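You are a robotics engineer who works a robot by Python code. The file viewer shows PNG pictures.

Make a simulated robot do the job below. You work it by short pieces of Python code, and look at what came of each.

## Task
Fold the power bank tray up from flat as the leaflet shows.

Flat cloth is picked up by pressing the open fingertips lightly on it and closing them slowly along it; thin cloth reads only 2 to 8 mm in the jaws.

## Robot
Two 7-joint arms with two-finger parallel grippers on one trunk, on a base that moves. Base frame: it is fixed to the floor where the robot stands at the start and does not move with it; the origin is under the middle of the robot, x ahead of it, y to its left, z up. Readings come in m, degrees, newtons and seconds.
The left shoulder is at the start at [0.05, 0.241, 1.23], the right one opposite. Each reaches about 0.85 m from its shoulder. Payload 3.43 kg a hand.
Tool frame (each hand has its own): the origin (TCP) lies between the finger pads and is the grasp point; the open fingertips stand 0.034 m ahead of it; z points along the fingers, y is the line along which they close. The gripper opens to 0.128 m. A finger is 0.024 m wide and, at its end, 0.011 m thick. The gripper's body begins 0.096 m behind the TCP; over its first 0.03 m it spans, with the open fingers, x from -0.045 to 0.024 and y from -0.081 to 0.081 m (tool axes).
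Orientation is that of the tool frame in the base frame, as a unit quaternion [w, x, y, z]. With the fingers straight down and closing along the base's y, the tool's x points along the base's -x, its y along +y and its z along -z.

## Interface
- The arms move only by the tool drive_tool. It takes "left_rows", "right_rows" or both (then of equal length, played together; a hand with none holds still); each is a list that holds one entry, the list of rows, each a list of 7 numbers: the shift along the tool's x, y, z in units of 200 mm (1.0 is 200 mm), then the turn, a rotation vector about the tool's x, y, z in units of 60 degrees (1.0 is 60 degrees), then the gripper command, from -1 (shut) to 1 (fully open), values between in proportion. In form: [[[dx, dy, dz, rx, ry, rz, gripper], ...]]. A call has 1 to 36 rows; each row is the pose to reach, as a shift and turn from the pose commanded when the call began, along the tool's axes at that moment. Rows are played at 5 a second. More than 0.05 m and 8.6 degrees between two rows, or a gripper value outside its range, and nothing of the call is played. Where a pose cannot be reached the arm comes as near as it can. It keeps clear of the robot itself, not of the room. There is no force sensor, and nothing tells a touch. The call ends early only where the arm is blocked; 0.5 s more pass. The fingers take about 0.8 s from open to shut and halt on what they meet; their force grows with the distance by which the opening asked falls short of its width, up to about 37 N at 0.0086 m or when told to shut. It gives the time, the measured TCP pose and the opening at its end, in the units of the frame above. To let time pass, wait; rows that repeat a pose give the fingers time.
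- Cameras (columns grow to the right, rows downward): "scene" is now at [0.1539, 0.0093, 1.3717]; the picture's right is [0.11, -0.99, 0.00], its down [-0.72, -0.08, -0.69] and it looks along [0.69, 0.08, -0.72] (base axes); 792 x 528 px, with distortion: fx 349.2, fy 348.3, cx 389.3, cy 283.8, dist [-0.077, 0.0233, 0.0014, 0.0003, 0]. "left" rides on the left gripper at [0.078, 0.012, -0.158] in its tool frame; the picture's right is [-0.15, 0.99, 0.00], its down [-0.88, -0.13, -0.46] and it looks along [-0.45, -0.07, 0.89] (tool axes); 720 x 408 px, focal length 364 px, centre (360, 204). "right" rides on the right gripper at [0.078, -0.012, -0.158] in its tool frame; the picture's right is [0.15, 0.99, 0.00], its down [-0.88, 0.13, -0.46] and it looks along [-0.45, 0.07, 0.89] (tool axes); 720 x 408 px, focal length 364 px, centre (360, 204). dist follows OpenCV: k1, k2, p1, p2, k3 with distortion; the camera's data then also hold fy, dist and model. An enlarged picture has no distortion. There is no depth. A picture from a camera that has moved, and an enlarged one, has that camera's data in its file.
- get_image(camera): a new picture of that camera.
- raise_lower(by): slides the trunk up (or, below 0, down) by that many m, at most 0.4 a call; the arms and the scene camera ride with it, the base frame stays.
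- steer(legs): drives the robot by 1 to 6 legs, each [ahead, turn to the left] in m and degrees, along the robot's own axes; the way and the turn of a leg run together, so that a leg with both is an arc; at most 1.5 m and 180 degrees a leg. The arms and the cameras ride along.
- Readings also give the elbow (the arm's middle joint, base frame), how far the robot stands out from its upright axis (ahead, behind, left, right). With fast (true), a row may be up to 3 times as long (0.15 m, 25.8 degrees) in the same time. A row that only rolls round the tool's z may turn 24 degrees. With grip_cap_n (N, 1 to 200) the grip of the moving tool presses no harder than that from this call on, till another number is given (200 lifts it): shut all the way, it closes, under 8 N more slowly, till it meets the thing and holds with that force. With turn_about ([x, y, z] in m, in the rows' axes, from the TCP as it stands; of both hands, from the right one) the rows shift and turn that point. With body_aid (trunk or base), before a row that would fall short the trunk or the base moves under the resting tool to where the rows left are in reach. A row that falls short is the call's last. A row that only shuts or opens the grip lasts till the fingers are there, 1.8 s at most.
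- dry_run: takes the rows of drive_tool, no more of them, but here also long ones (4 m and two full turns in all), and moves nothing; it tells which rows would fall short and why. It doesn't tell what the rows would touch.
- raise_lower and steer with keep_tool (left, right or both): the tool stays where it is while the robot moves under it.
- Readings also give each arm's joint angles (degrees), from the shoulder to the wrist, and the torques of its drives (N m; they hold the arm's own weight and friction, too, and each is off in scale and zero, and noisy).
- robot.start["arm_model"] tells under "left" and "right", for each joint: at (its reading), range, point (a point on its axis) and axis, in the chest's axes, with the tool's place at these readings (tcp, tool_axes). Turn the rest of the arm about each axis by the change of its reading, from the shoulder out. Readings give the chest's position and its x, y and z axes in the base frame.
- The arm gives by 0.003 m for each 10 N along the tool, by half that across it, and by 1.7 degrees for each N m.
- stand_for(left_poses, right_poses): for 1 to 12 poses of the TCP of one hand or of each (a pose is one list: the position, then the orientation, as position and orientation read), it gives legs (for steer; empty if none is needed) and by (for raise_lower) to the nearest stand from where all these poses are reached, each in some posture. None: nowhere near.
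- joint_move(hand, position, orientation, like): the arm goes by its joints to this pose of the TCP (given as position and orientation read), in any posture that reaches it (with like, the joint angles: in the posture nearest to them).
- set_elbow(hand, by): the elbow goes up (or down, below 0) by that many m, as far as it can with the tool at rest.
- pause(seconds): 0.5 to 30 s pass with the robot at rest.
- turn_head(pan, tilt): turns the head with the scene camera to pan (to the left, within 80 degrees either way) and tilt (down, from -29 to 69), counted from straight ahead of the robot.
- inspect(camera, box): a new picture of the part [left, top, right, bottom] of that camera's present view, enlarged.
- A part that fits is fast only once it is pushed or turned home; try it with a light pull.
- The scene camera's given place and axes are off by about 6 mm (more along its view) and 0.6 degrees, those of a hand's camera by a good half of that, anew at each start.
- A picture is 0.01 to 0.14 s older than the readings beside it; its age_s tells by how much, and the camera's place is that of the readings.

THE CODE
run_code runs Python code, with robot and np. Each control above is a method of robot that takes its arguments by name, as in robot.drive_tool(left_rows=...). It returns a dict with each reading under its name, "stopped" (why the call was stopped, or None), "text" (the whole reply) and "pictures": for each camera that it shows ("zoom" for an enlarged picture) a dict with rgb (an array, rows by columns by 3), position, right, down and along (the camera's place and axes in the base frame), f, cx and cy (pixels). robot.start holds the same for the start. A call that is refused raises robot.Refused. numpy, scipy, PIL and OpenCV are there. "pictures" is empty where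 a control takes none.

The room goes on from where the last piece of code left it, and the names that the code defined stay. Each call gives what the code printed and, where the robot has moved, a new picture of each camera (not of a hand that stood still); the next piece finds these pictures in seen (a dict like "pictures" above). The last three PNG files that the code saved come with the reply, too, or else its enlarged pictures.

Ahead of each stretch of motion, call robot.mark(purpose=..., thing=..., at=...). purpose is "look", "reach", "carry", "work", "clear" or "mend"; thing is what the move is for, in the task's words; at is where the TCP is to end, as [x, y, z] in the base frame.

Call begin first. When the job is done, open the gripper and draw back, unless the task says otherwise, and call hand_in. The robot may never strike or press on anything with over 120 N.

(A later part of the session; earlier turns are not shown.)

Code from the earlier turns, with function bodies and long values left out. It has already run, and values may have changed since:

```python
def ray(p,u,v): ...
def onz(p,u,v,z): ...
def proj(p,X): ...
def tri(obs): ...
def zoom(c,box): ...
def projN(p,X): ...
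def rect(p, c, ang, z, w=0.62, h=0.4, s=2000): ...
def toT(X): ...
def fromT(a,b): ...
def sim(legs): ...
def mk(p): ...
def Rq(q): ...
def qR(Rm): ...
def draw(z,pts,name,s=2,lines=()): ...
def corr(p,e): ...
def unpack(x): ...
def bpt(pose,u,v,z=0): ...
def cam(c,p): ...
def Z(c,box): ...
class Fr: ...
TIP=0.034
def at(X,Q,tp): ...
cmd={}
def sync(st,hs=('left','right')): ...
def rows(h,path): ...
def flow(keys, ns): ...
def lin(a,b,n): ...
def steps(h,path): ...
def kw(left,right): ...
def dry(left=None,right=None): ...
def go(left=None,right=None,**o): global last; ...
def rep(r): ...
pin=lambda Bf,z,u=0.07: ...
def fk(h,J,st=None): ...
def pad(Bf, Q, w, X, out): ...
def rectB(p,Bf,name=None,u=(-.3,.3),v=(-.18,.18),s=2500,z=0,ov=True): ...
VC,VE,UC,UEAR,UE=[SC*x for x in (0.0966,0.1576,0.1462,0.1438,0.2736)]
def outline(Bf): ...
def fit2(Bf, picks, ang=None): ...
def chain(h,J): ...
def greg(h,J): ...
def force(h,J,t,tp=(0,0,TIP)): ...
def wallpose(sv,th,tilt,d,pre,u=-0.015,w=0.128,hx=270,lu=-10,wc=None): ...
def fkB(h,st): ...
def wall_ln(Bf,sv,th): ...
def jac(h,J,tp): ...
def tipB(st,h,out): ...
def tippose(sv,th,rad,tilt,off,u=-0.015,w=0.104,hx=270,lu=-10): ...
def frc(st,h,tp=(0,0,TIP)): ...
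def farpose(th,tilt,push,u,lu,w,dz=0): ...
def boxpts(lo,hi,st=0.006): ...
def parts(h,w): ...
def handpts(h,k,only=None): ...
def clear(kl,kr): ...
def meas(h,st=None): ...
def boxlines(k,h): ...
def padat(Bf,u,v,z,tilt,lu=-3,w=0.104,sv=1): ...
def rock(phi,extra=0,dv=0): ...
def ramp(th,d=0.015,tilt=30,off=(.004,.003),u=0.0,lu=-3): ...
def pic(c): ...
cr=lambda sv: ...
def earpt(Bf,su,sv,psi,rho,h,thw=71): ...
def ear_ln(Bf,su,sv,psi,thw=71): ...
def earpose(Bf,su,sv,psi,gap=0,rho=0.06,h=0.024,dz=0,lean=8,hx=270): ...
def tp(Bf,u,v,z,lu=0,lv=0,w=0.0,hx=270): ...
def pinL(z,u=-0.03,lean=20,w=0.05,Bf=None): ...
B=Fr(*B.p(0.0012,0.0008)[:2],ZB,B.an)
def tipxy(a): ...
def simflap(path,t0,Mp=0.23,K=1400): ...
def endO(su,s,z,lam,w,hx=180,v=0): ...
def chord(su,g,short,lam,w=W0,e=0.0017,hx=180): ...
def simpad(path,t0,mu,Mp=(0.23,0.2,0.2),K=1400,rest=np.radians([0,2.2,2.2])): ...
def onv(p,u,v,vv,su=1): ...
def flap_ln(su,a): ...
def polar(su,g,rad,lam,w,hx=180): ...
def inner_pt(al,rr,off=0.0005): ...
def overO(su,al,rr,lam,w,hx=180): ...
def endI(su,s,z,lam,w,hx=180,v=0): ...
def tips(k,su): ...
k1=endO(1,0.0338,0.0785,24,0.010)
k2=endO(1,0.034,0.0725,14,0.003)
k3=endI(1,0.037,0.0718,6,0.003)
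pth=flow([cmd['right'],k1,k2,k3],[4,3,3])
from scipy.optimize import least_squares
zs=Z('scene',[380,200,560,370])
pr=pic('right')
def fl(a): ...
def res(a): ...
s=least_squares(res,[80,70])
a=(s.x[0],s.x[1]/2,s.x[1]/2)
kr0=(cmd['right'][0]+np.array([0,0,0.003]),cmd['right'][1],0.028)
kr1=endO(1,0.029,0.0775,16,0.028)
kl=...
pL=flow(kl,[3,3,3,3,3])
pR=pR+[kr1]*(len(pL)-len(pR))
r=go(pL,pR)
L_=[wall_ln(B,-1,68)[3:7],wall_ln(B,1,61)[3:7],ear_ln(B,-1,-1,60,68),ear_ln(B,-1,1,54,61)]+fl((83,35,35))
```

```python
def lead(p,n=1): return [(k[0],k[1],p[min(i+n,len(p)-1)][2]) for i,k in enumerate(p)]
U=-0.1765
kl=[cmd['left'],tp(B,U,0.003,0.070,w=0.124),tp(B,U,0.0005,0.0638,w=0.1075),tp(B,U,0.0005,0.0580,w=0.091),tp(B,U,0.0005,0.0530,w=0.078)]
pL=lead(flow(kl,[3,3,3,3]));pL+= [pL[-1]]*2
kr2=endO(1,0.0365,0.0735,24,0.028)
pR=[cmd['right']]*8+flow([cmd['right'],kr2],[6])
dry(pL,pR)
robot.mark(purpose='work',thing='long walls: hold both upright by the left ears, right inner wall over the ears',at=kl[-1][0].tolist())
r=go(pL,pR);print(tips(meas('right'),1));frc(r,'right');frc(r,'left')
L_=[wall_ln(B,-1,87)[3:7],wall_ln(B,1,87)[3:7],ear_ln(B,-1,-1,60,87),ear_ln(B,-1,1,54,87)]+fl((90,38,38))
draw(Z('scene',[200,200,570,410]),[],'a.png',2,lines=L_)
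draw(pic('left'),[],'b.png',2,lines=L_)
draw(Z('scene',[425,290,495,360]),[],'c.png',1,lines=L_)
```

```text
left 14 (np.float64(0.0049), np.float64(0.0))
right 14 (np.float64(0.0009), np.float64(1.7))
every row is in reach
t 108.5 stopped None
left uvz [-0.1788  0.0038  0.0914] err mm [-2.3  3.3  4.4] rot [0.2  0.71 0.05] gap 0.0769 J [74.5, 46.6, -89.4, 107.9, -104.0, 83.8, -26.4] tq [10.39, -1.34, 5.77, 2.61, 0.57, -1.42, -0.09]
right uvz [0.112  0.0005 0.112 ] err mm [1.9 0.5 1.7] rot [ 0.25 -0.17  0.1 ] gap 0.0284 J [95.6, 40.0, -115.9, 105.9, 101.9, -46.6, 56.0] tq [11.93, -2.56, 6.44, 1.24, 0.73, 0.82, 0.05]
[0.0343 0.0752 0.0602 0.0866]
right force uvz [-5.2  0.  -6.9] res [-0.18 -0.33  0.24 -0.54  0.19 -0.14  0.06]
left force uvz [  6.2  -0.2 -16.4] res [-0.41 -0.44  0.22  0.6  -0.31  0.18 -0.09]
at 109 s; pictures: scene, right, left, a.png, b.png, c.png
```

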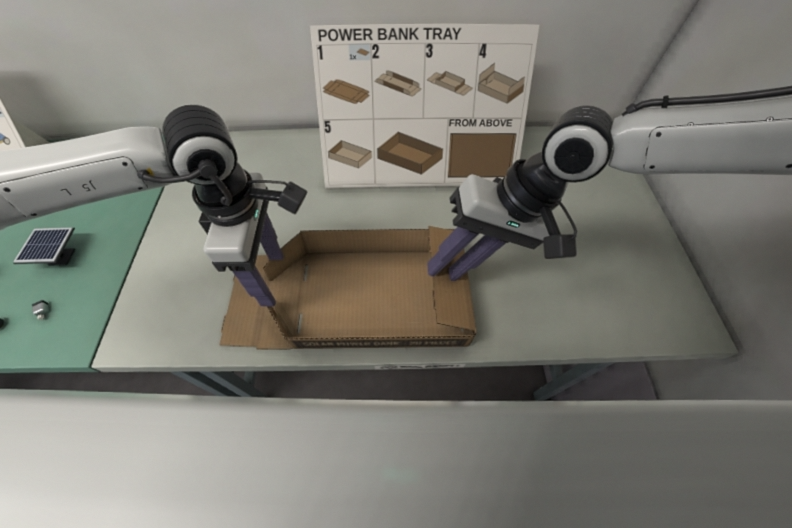

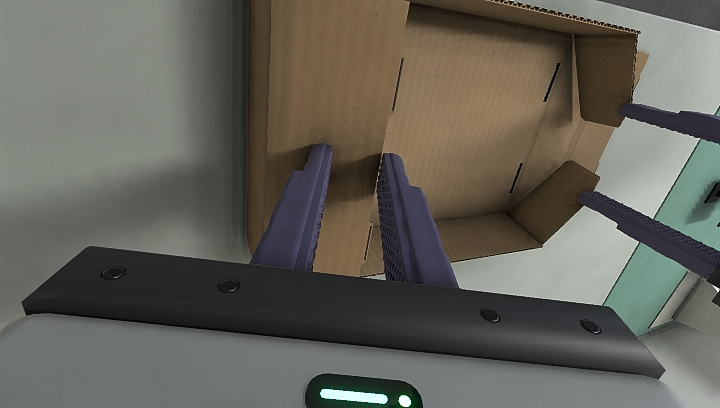

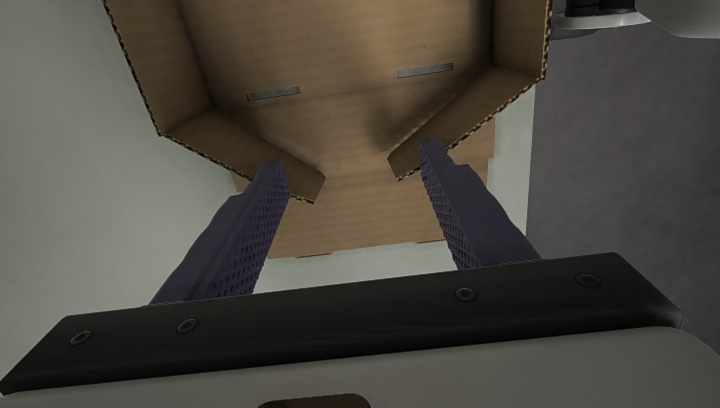

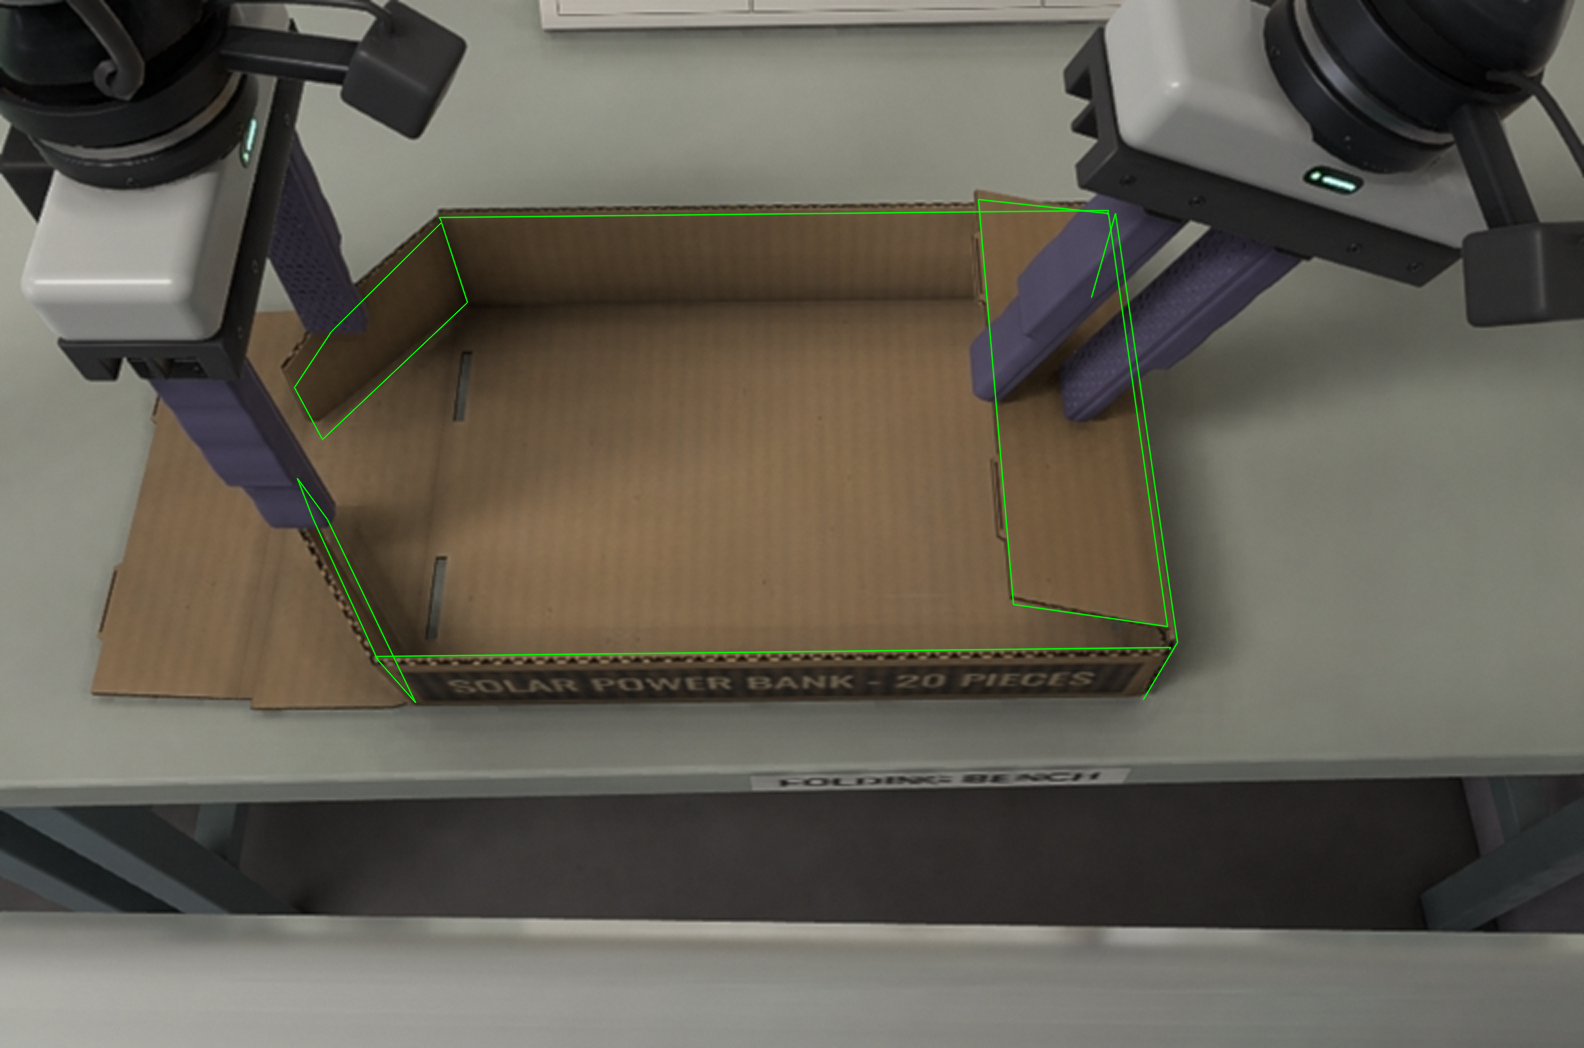

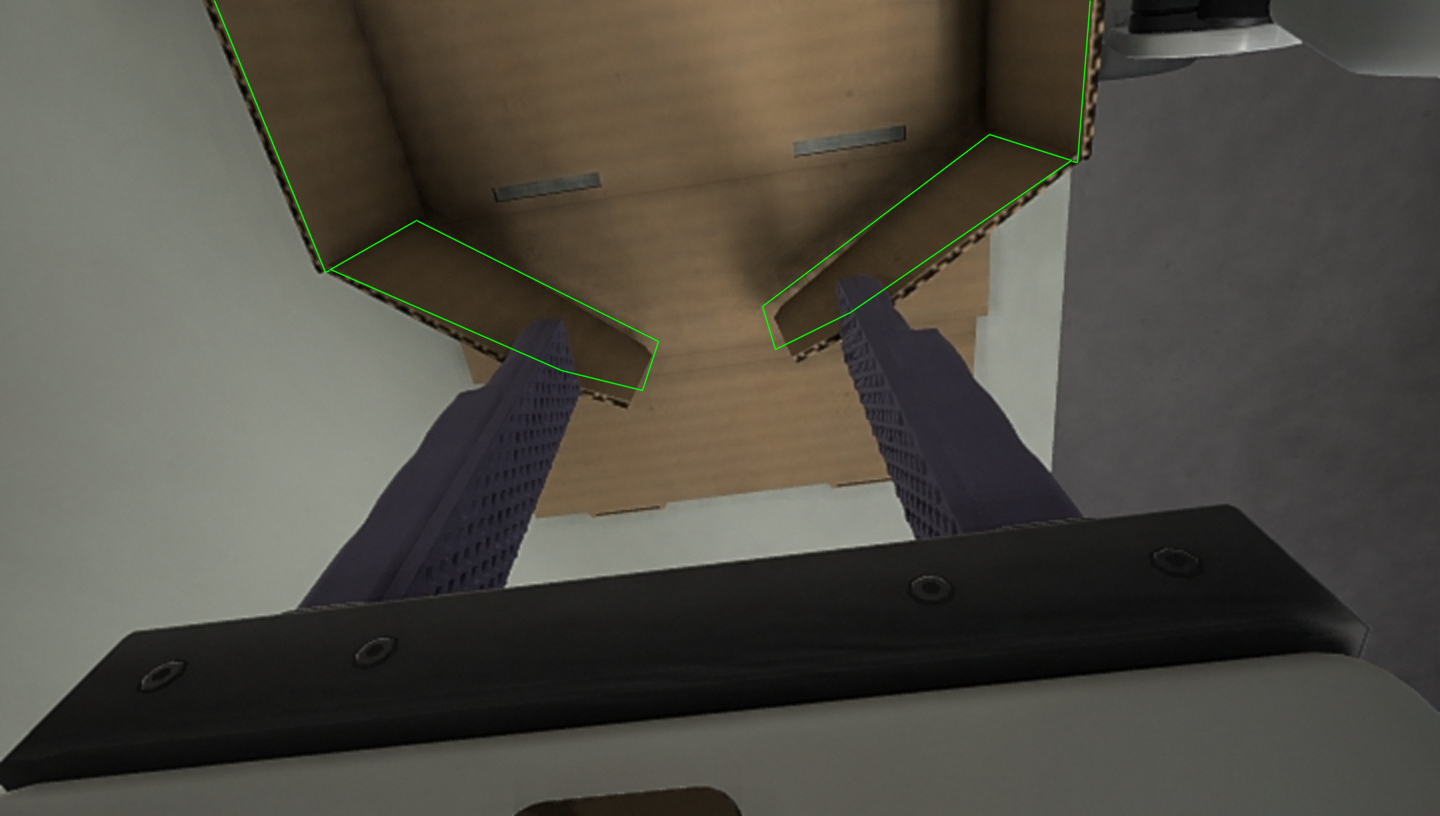

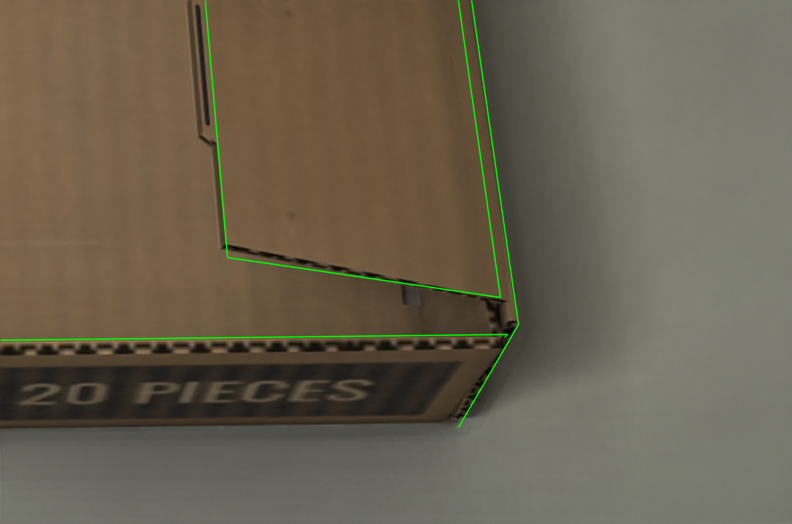

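```python
k1=endO(1,0.0365,0.0730,27,0.005)
k2=endI(1,0.0405,0.0748,7,0.005)
k3=endI(1,0.0410,0.0748,6,0.030)
k4=endI(1,0.0410,0.0745,12,0.053)
k5=endI(1,0.0420,0.0715,25,0.050)
pR=lead(flow([cmd['right'],k1,k2,k3,k4,k5],[5,4,4,4,4]))
kL=tp(B,U,0.0005,0.0515,w=0.074)
pL=lin(cmd['left'],kL,3);pL=[(k[0],k[1],0.074) for k in pL];pL+=[kL]*(len(pR)-3)
print([tips(k,1).tolist() for k in (k1,k2,k3,k4,k5)])
dry(pL,pR)
robot.mark(purpose='work',thing='right inner wall: fold it over the ears, one finger behind the outer wall',at=k5[0].tolist())
r=go(pL,pR);print(tips(meas('right'),1));frc(r,'right');frc(r,'left')
L_=[wall_ln(B,-1,87)[3:7],wall_ln(B,1,87)[3:7]]+fl((90,41,41))
draw(Z('scene',[380,200,560,370]),[],'a.png',1.5,lines=L_)
draw(pic('right'),[],'b.png',2,lines=L_)
```

```text
[[0.0365, 0.073, 0.041, 0.0753], [0.0355, 0.0742, 0.0405, 0.0748], [0.0112, 0.0717, 0.041, 0.0748], [-0.0108, 0.0635, 0.041, 0.0745], [-0.0033, 0.0504, 0.042, 0.0715]]
left 21 (np.float64(0.0005), np.float64(0.0))
right 21 (np.float64(0.0042), np.float64(6.1))
every row is in reach
t 113.3 stopped None
left uvz [-0.1784  0.0029  0.0875] err mm [-1.9  2.4  2. ] rot [0.44 0.17 0.21] gap 0.0736 J [74.8, 46.9, -90.6, 107.9, -104.0, 82.0, -26.4] tq [12.08, -0.34, 5.93, 1.86, 0.42, -0.86, -0.01]
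right uvz [ 0.1417 -0.0002  0.0926] err mm [ 1.1 -0.2  0.9] rot [-0.    0.06  0.19] gap 0.0509 J [92.9, 44.7, -116.7, 105.0, 103.1, -45.2, 48.8] tq [12.32, -1.32, 6.32, -0.35, 0.09, 0.47, 0.04]
[-0.0048  0.051   0.0413  0.0726]
right force uvz [-2.2  2.6 -6.8] res [-0.26 -0.64  0.44 -0.75  0.2  -0.26  0.05]
left force uvz [  3.8  -0.2 -13.2] res [ 0.1  -0.51 -0.15  0.18 -0.14  0.12 -0.01]
at 113 s; pictures: scene, right, left, a.png, b.png
```

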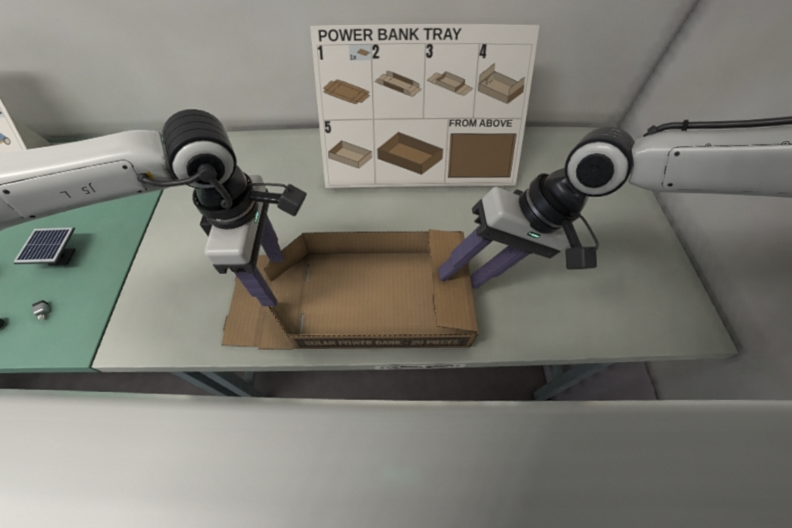

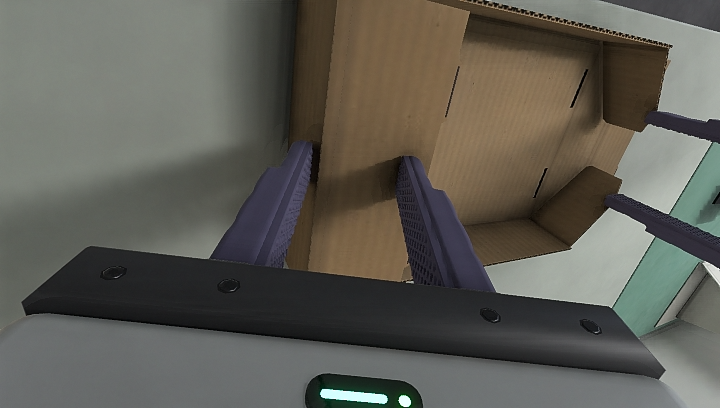

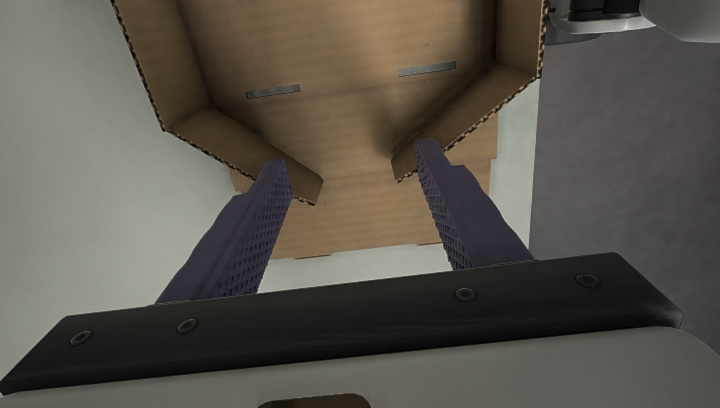

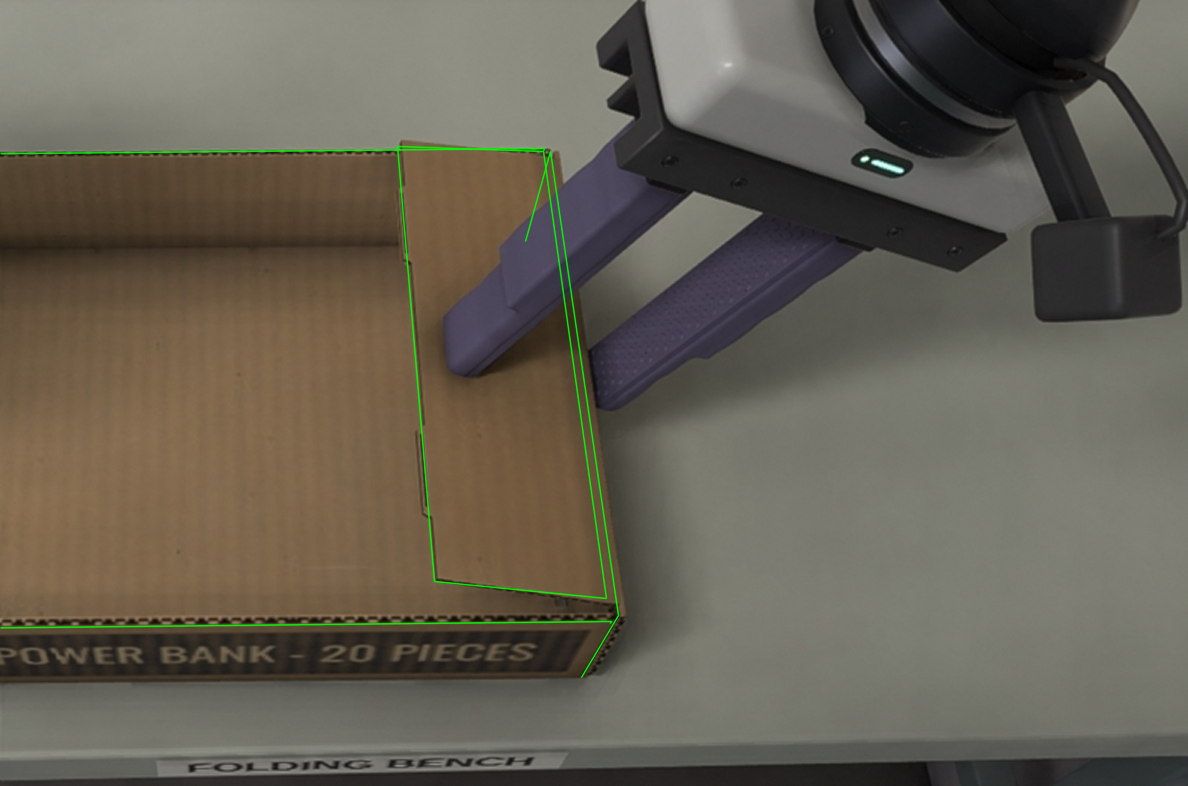

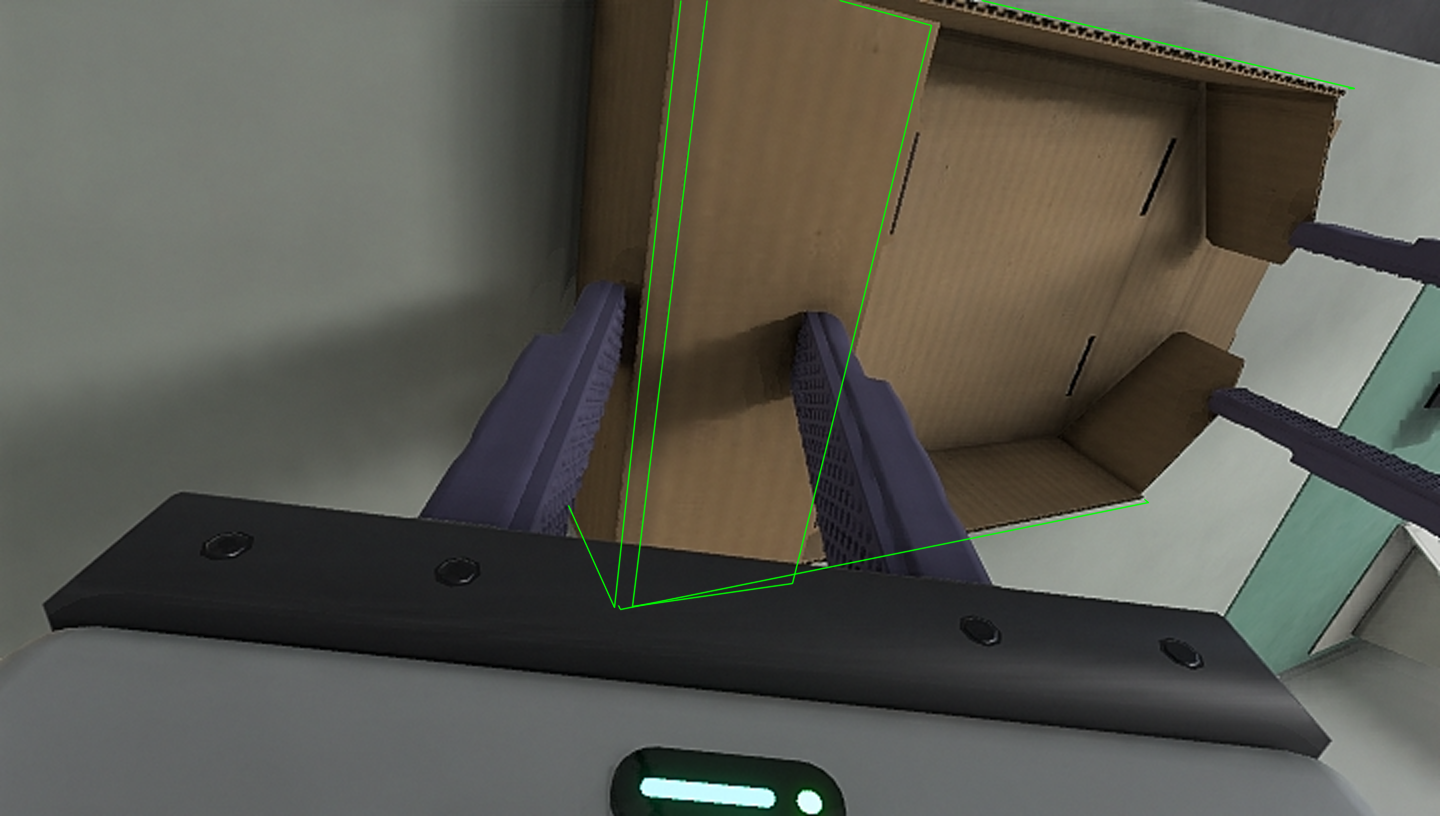

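```python
def swk(su,s,z,lam,so=-0.001,hx=180): return endI(su,s,z,lam,(s-so)/np.cos(np.radians(lam)),hx)
def pinch(su,sc,z,w,hx=180,v=0): return tp(B,su*(UC-sc),v,z,w=w,hx=hx)
ks=[cmd['right'],swk(1,0.0445,0.057,18),swk(1,0.040,0.042,8),swk(1,0.032,0.032,1),swk(1,0.021,0.026,-0.5),pinch(1,0.0043,0.0235,0.0096)]
pR=lead(flow(ks,[4,4,4,4,4]));kp=pinch(1,0.0043,0.0235,0.003);pR+=[kp]*2
print([tips(k,1).tolist() for k in ks],clear(cmd['left'],kp))
dry(right=pR)
robot.mark(purpose='work',thing='right inner wall: down over the ears and out against them',at=kp[0].tolist())
r=go(right=pR);print(tips(meas('right'),1));frc(r,'right');frc(r,'left');print(r['text'])
draw(Z('scene',[400,215,520,365]),[],'a.png',1.5)
draw(pic('right'),[],'b.png',2)
```

```text
[[-0.0033, 0.0504, 0.042, 0.0715], [-0.001, 0.0422, 0.0445, 0.057], [-0.001, 0.0362, 0.04, 0.042], [-0.001, 0.0314, 0.032, 0.032], [-0.001, 0.0262, 0.021, 0.026], [-0.0005, 0.0235, 0.0091, 0.0235]] (0.1341, 'cam', 'body')
right 22 (np.float64(0.0035), np.float64(2.6))
every row is in reach
t 117.8 stopped None
left uvz [-0.1791  0.0016  0.0872] err mm [-2.6  1.1  1.7] rot [0.6  0.15 0.05] gap 0.0737 J [74.7, 46.8, -90.7, 107.9, -104.1, 81.9, -26.3] tq [12.43, -0.28, 6.07, 2.1, 0.36, -0.63, 0.05]
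right uvz [0.1406 0.0018 0.0653] err mm [-0.6  1.8  7.8] rot [ 0.17  0.32 -0.02] gap 0.0173 J [98.4, 24.4, -125.1, 100.1, 92.8, -57.2, 71.1] tq [8.27, -1.09, 1.3, -0.23, -0.1, 0.03, -0.12]
[-0.0035  0.0313  0.0138  0.0313]
right force uvz [ -0.4   1.4 -21. ] res [-0.28 -0.72  0.3  -0.47  0.03 -0.23 -0.09]
left force uvz [  3.3  -0.6 -11.8] res [ 0.1  -0.67 -0.19  0.35 -0.23  0.17  0.05]
t: 117.8
left_position: [0.4841, 0.5254, 0.8902]
left_orientation: [-0.005, 0.814, -0.581, 0.002]
left_finger_gap: 0.0737
left_joint angles: [74.7, 46.8, -90.7, 107.9, -104.1, 81.9, -26.3]
left_joint torques: [12.43, -0.28, 6.07, 2.1, 0.36, -0.63, 0.05]
left_elbow: [0.2602, 0.7189, 1.1749]
right_position: [0.5879, 0.223, 0.8683]
right_orientation: [0.001, -0.164, 0.986, 0.003]
right_finger_gap: 0.0173
right_joint angles: [98.4, 24.4, -125.1, 100.1, 92.8, -57.2, 71.1]
right_joint torques: [8.27, -1.09, 1.3, -0.23, -0.1, 0.03, -0.12]
right_elbow: [0.5682, -0.0294, 1.2635]
right joints allow a turn about the tool's z of: [100.0, -240.0]
trunk travel left (down, up): [-0.401, 0.0]
robot x, y, heading: [0.1385, 0.2089, 17.4]
stands out: [0.49, 0.28, 0.514, 0.423]
chest position: [0.138, 0.2041, 1.2324]
chest axes: [[0.9537, 0.3006, 0.0018], [-0.3006, 0.9537, -0.0002], [-0.0018, -0.0004, 1.0]]
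head pan, tilt: [0.1, 60.0]
at 118 s; pictures: scene, right, a.png, b.png
```

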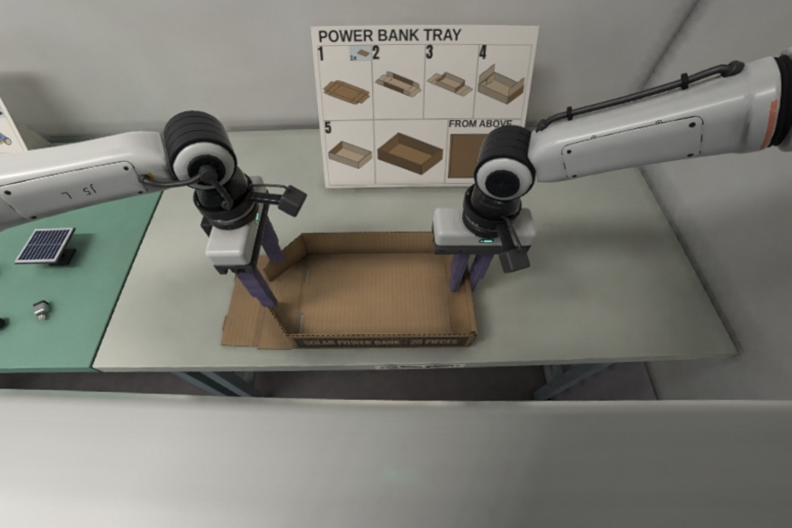

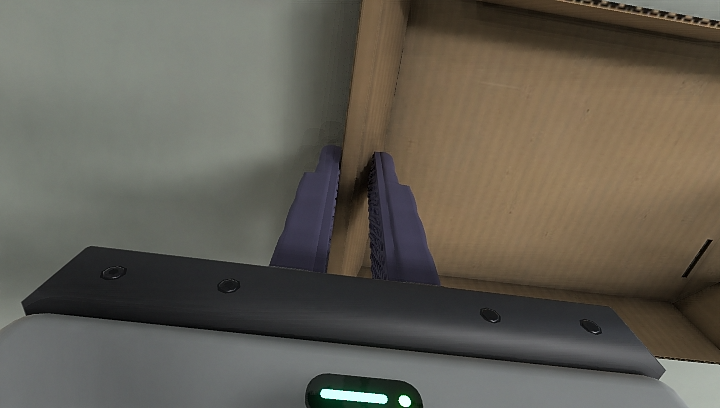

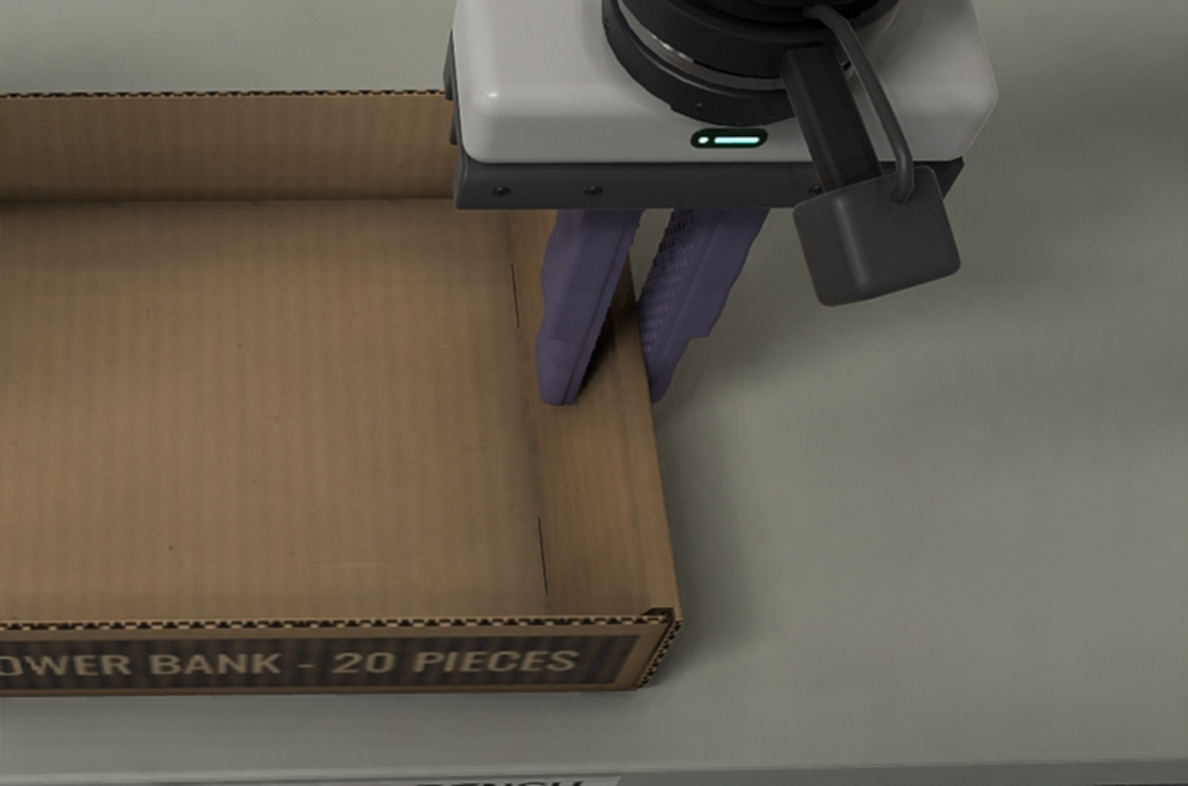

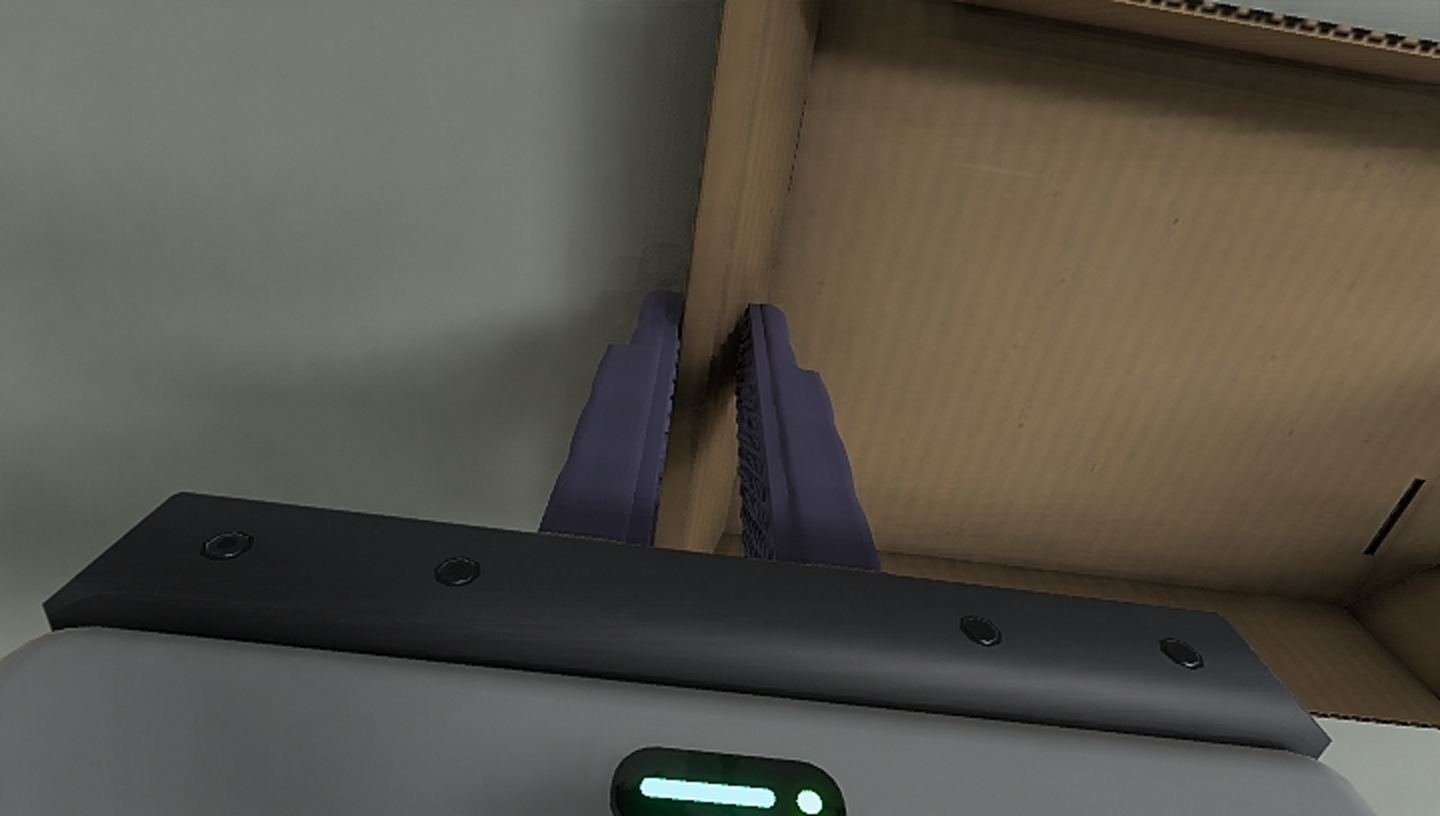

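```python
ka=swk(1,0.0235,0.0235,0,so=-0.002);kb=swk(1,0.026,0.0105,0,so=-0.002)
kc=swk(1,0.015,0.0112,1.0);kd=pinch(1,0.0043,0.0115,0.0096);kd=(kd[0],B.q(180,lu=1.0),0.008)
pR=lead([(cmd['right'][0]*0.6+ka[0]*0.4,ka[1],ka[2]),ka]+flow([ka,kb],[3]))
pR+=lead(flow([kb,kc,kd],[3,3]));ke=(kd[0],kd[1],0.0);pR+=[ke]*2
dry(right=pR)
robot.mark(purpose='work',thing='right inner wall: press its foot out against the ears, tabs to the slots',at=ke[0].tolist())
r=go(right=pR);print(tips(meas('right'),1));frc(r,'right');frc(r,'left')
draw(Z('scene',[400,215,520,365]),[],'a.png',1.5)
draw(pic('right'),[],'b.png',2)
```

```text
right 13 (np.float64(0.0055), np.float64(0.4))
every row is in reach
t 121.4 stopped None
left uvz [-0.1774  0.0026  0.0852] err mm [-0.9  2.1 -0.3] rot [-0.03 -0.16  0.05] gap 0.0739 J [74.5, 46.6, -90.7, 107.4, -103.6, 81.8, -26.8] tq [14.74, 0.31, 6.66, 0.93, 0.1, -0.08, -0.01]
right uvz [0.1433 0.0016 0.0453] err mm [ 2.   1.6 -0.2] rot [ 0.04 -0.77  0.2 ] gap 0.0084 J [96.0, 24.0, -125.8, 98.8, 90.7, -56.1, 71.2] tq [12.96, -1.21, 6.22, -0.19, 0.05, 0.82, -0.03]
[-0.0018  0.0113  0.0066  0.0113]
right force uvz [-3.3  1.7 -8.5] res [-0.6  -0.22  0.62 -0.54  0.06 -0.24 -0.  ]
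left force uvz [ 0.8 -0.  -7.9] res [ 0.64 -1.2  -0.53 -0.37 -0.03  0.22 -0.01]
at 121 s; pictures: scene, right, a.png, b.png
```

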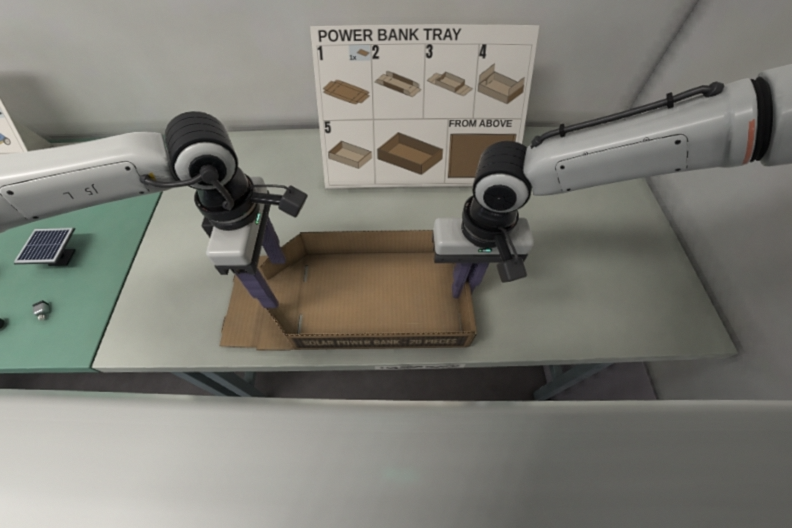

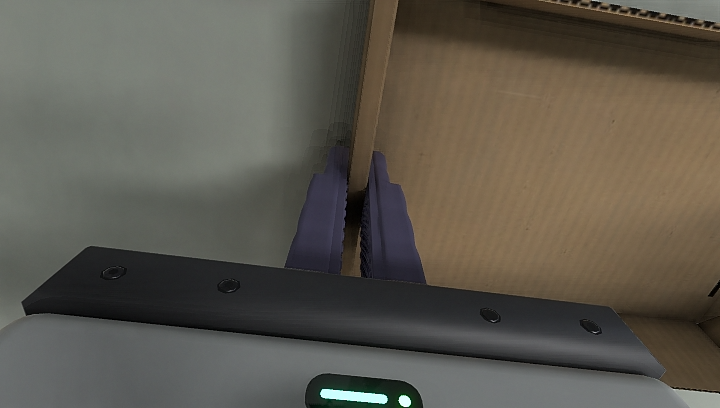

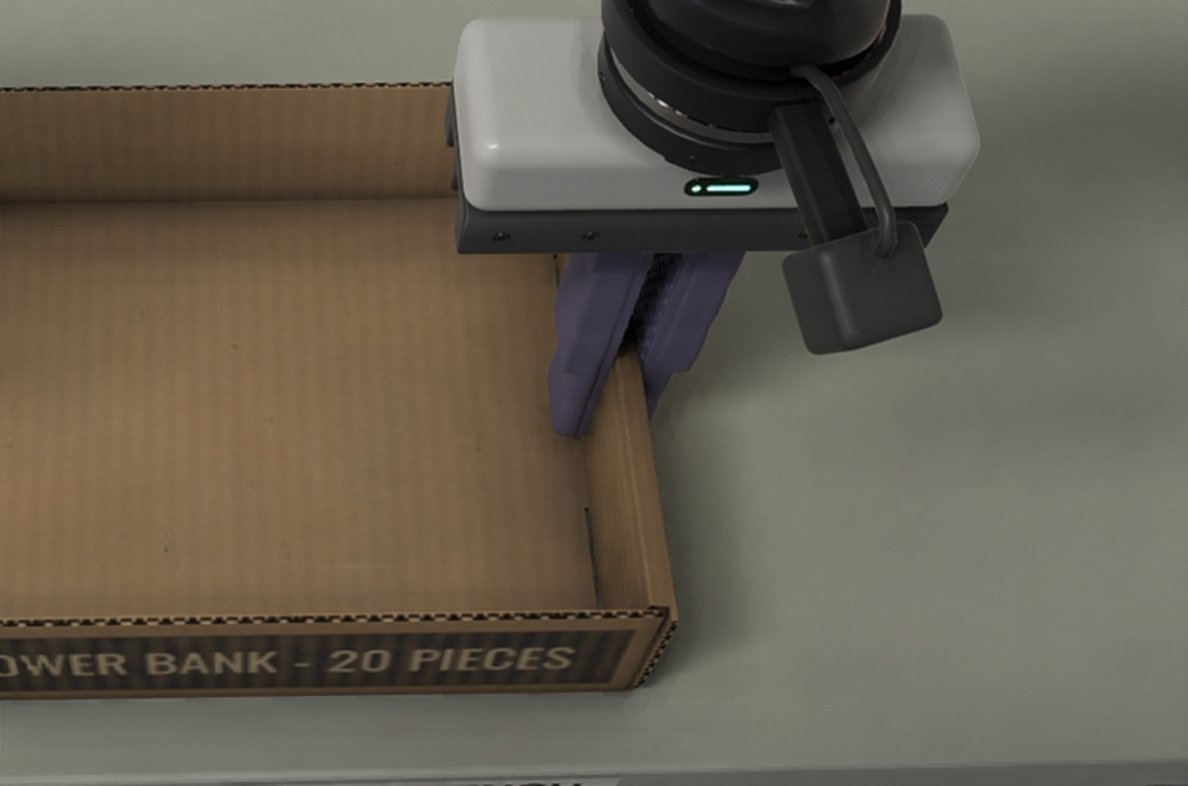

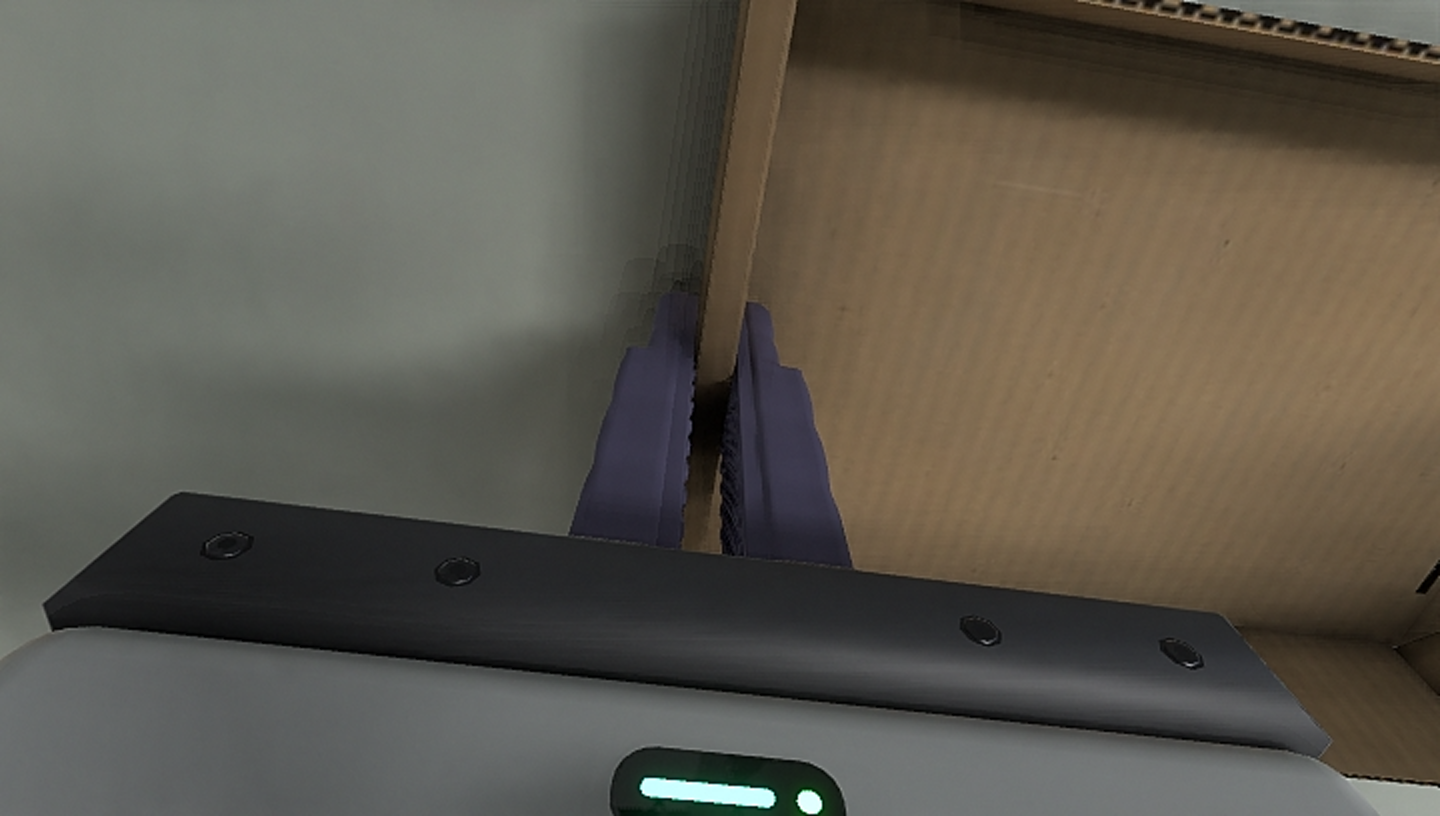

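```python
draw(Z('scene',[440,300,490,350]),[],'a.png',1.5)
draw(Z('right',[320,0,440,150]),[],'b.png',1.5)
draw(Z('scene',[440,250,480,290]),[],'c.png',1.5)
```

```text
at 121 s; pictures: a.png, b.png, c.png
```

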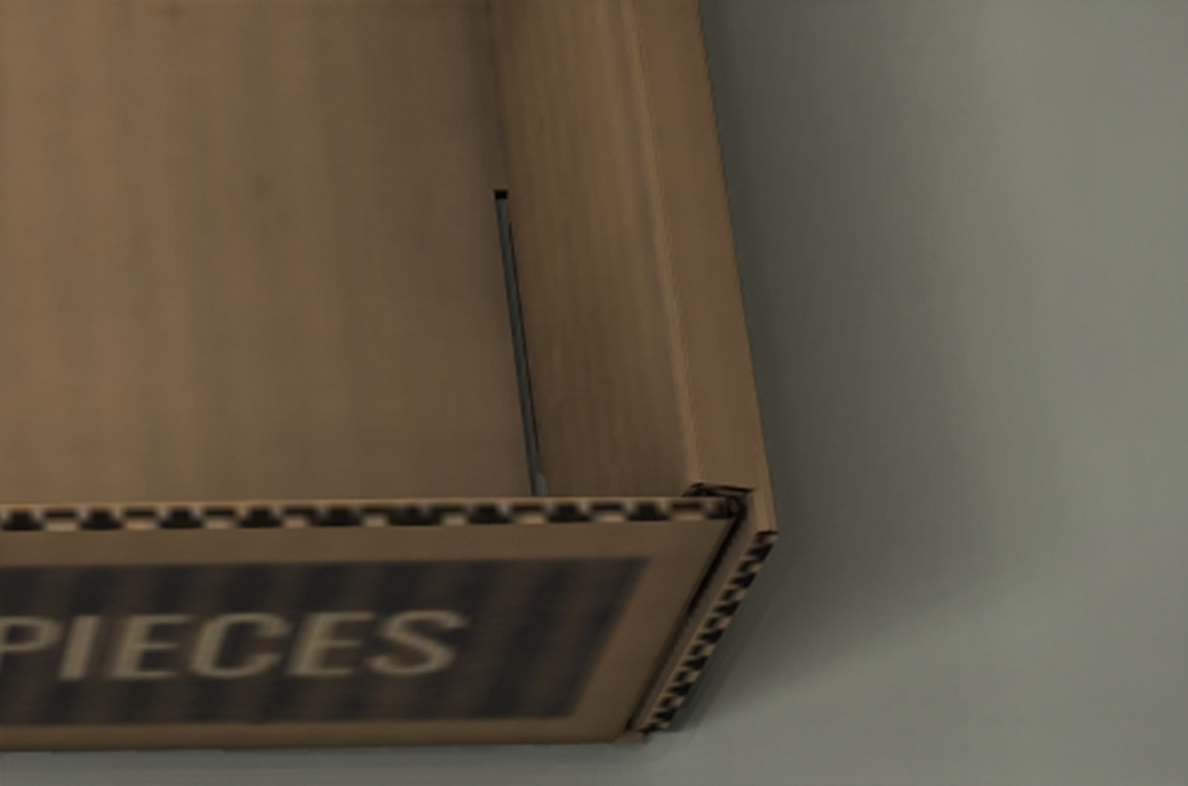

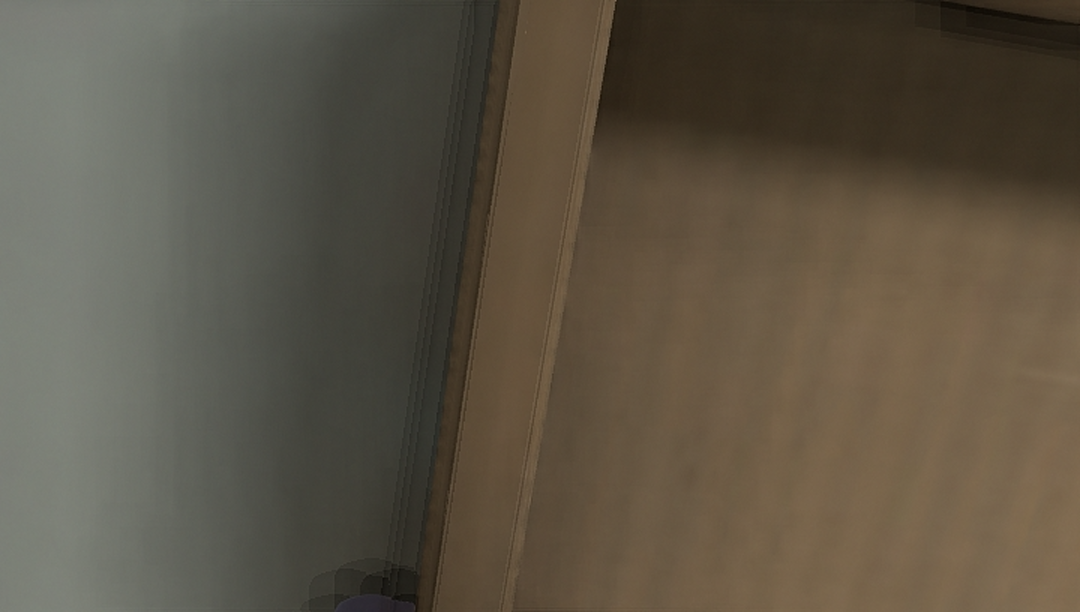

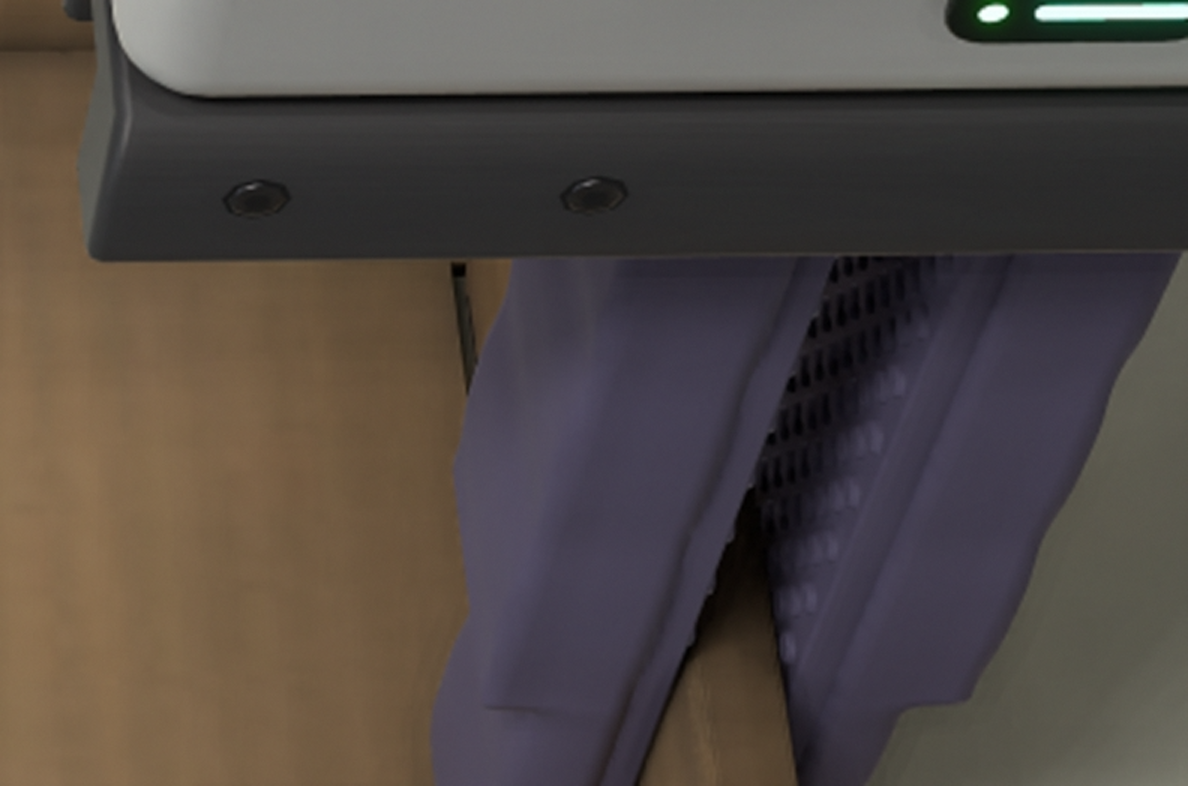

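```python
kd=pinch(1,0.0035,0.0045,0.0);kd=(at(B.p(UC-0.0035,0,0.0045),B.q(180,lu=-1.5),[0,0,TIP]),B.q(180,lu=-1.5),0.0)
ko=(at(B.p(UC-0.004,0,0.010),B.q(180,lu=0),[0,0,TIP]),B.q(180,lu=0),0.024)
pR=flow([cmd['right'],kd],[4])+[kd,(kd[0]*0.7+ko[0]*0.3,kd[1],0.012),(kd[0]*0.3+ko[0]*0.7,ko[1],0.024),ko]
kup=pinch(1,0.004,0.035,0.024);pR+=flow([ko,kup],[3])
dry(right=pR)
robot.mark(purpose='work',thing='right inner wall: press it down so the tabs drop into the slots',at=kd[0].tolist())
r=go(right=pR);print(tips(meas('right'),1));frc(r,'right');frc(r,'left')
draw(Z('scene',[440,300,490,350]),[],'a.png',1.5)
draw(Z('scene',[400,215,520,365]),[],'b.png',1.5)
draw(pic('right'),[],'c.png',2)
```

```text
right 11 (np.float64(0.0106), np.float64(1.5))
every row is in reach
t 124.6 stopped None
left uvz [-0.1775  0.0025  0.0851] err mm [-1.   2.  -0.4] rot [-0.19 -0.13  0.05] gap 0.0739 J [74.9, 46.7, -90.5, 107.7, -103.2, 82.2, -26.7] tq [14.93, 0.42, 8.38, 1.72, 0.11, -0.19, 0.07]
right uvz [ 0.1415 -0.0017  0.0684] err mm [-0.  -1.7 -0.6] rot [-0.04 -0.23  0.32] gap 0.0246 J [99.7, 24.8, -125.1, 101.4, 93.4, -58.3, 71.2] tq [15.17, -1.16, 5.8, 0.1, 0.04, -0.03, 0.06]
[-0.0084  0.0344  0.0162  0.0344]
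right force uvz [-0.2  0.2 -2.3] res [ 0.05 -1.01 -0.01 -0.14 -0.08 -0.18  0.09]
left force uvz [ 1.4 -0.3 -4.7] res [-0.25 -0.73  0.2   0.03 -0.16  0.22  0.07]
at 125 s; pictures: scene, right, a.png, b.png, c.png
```

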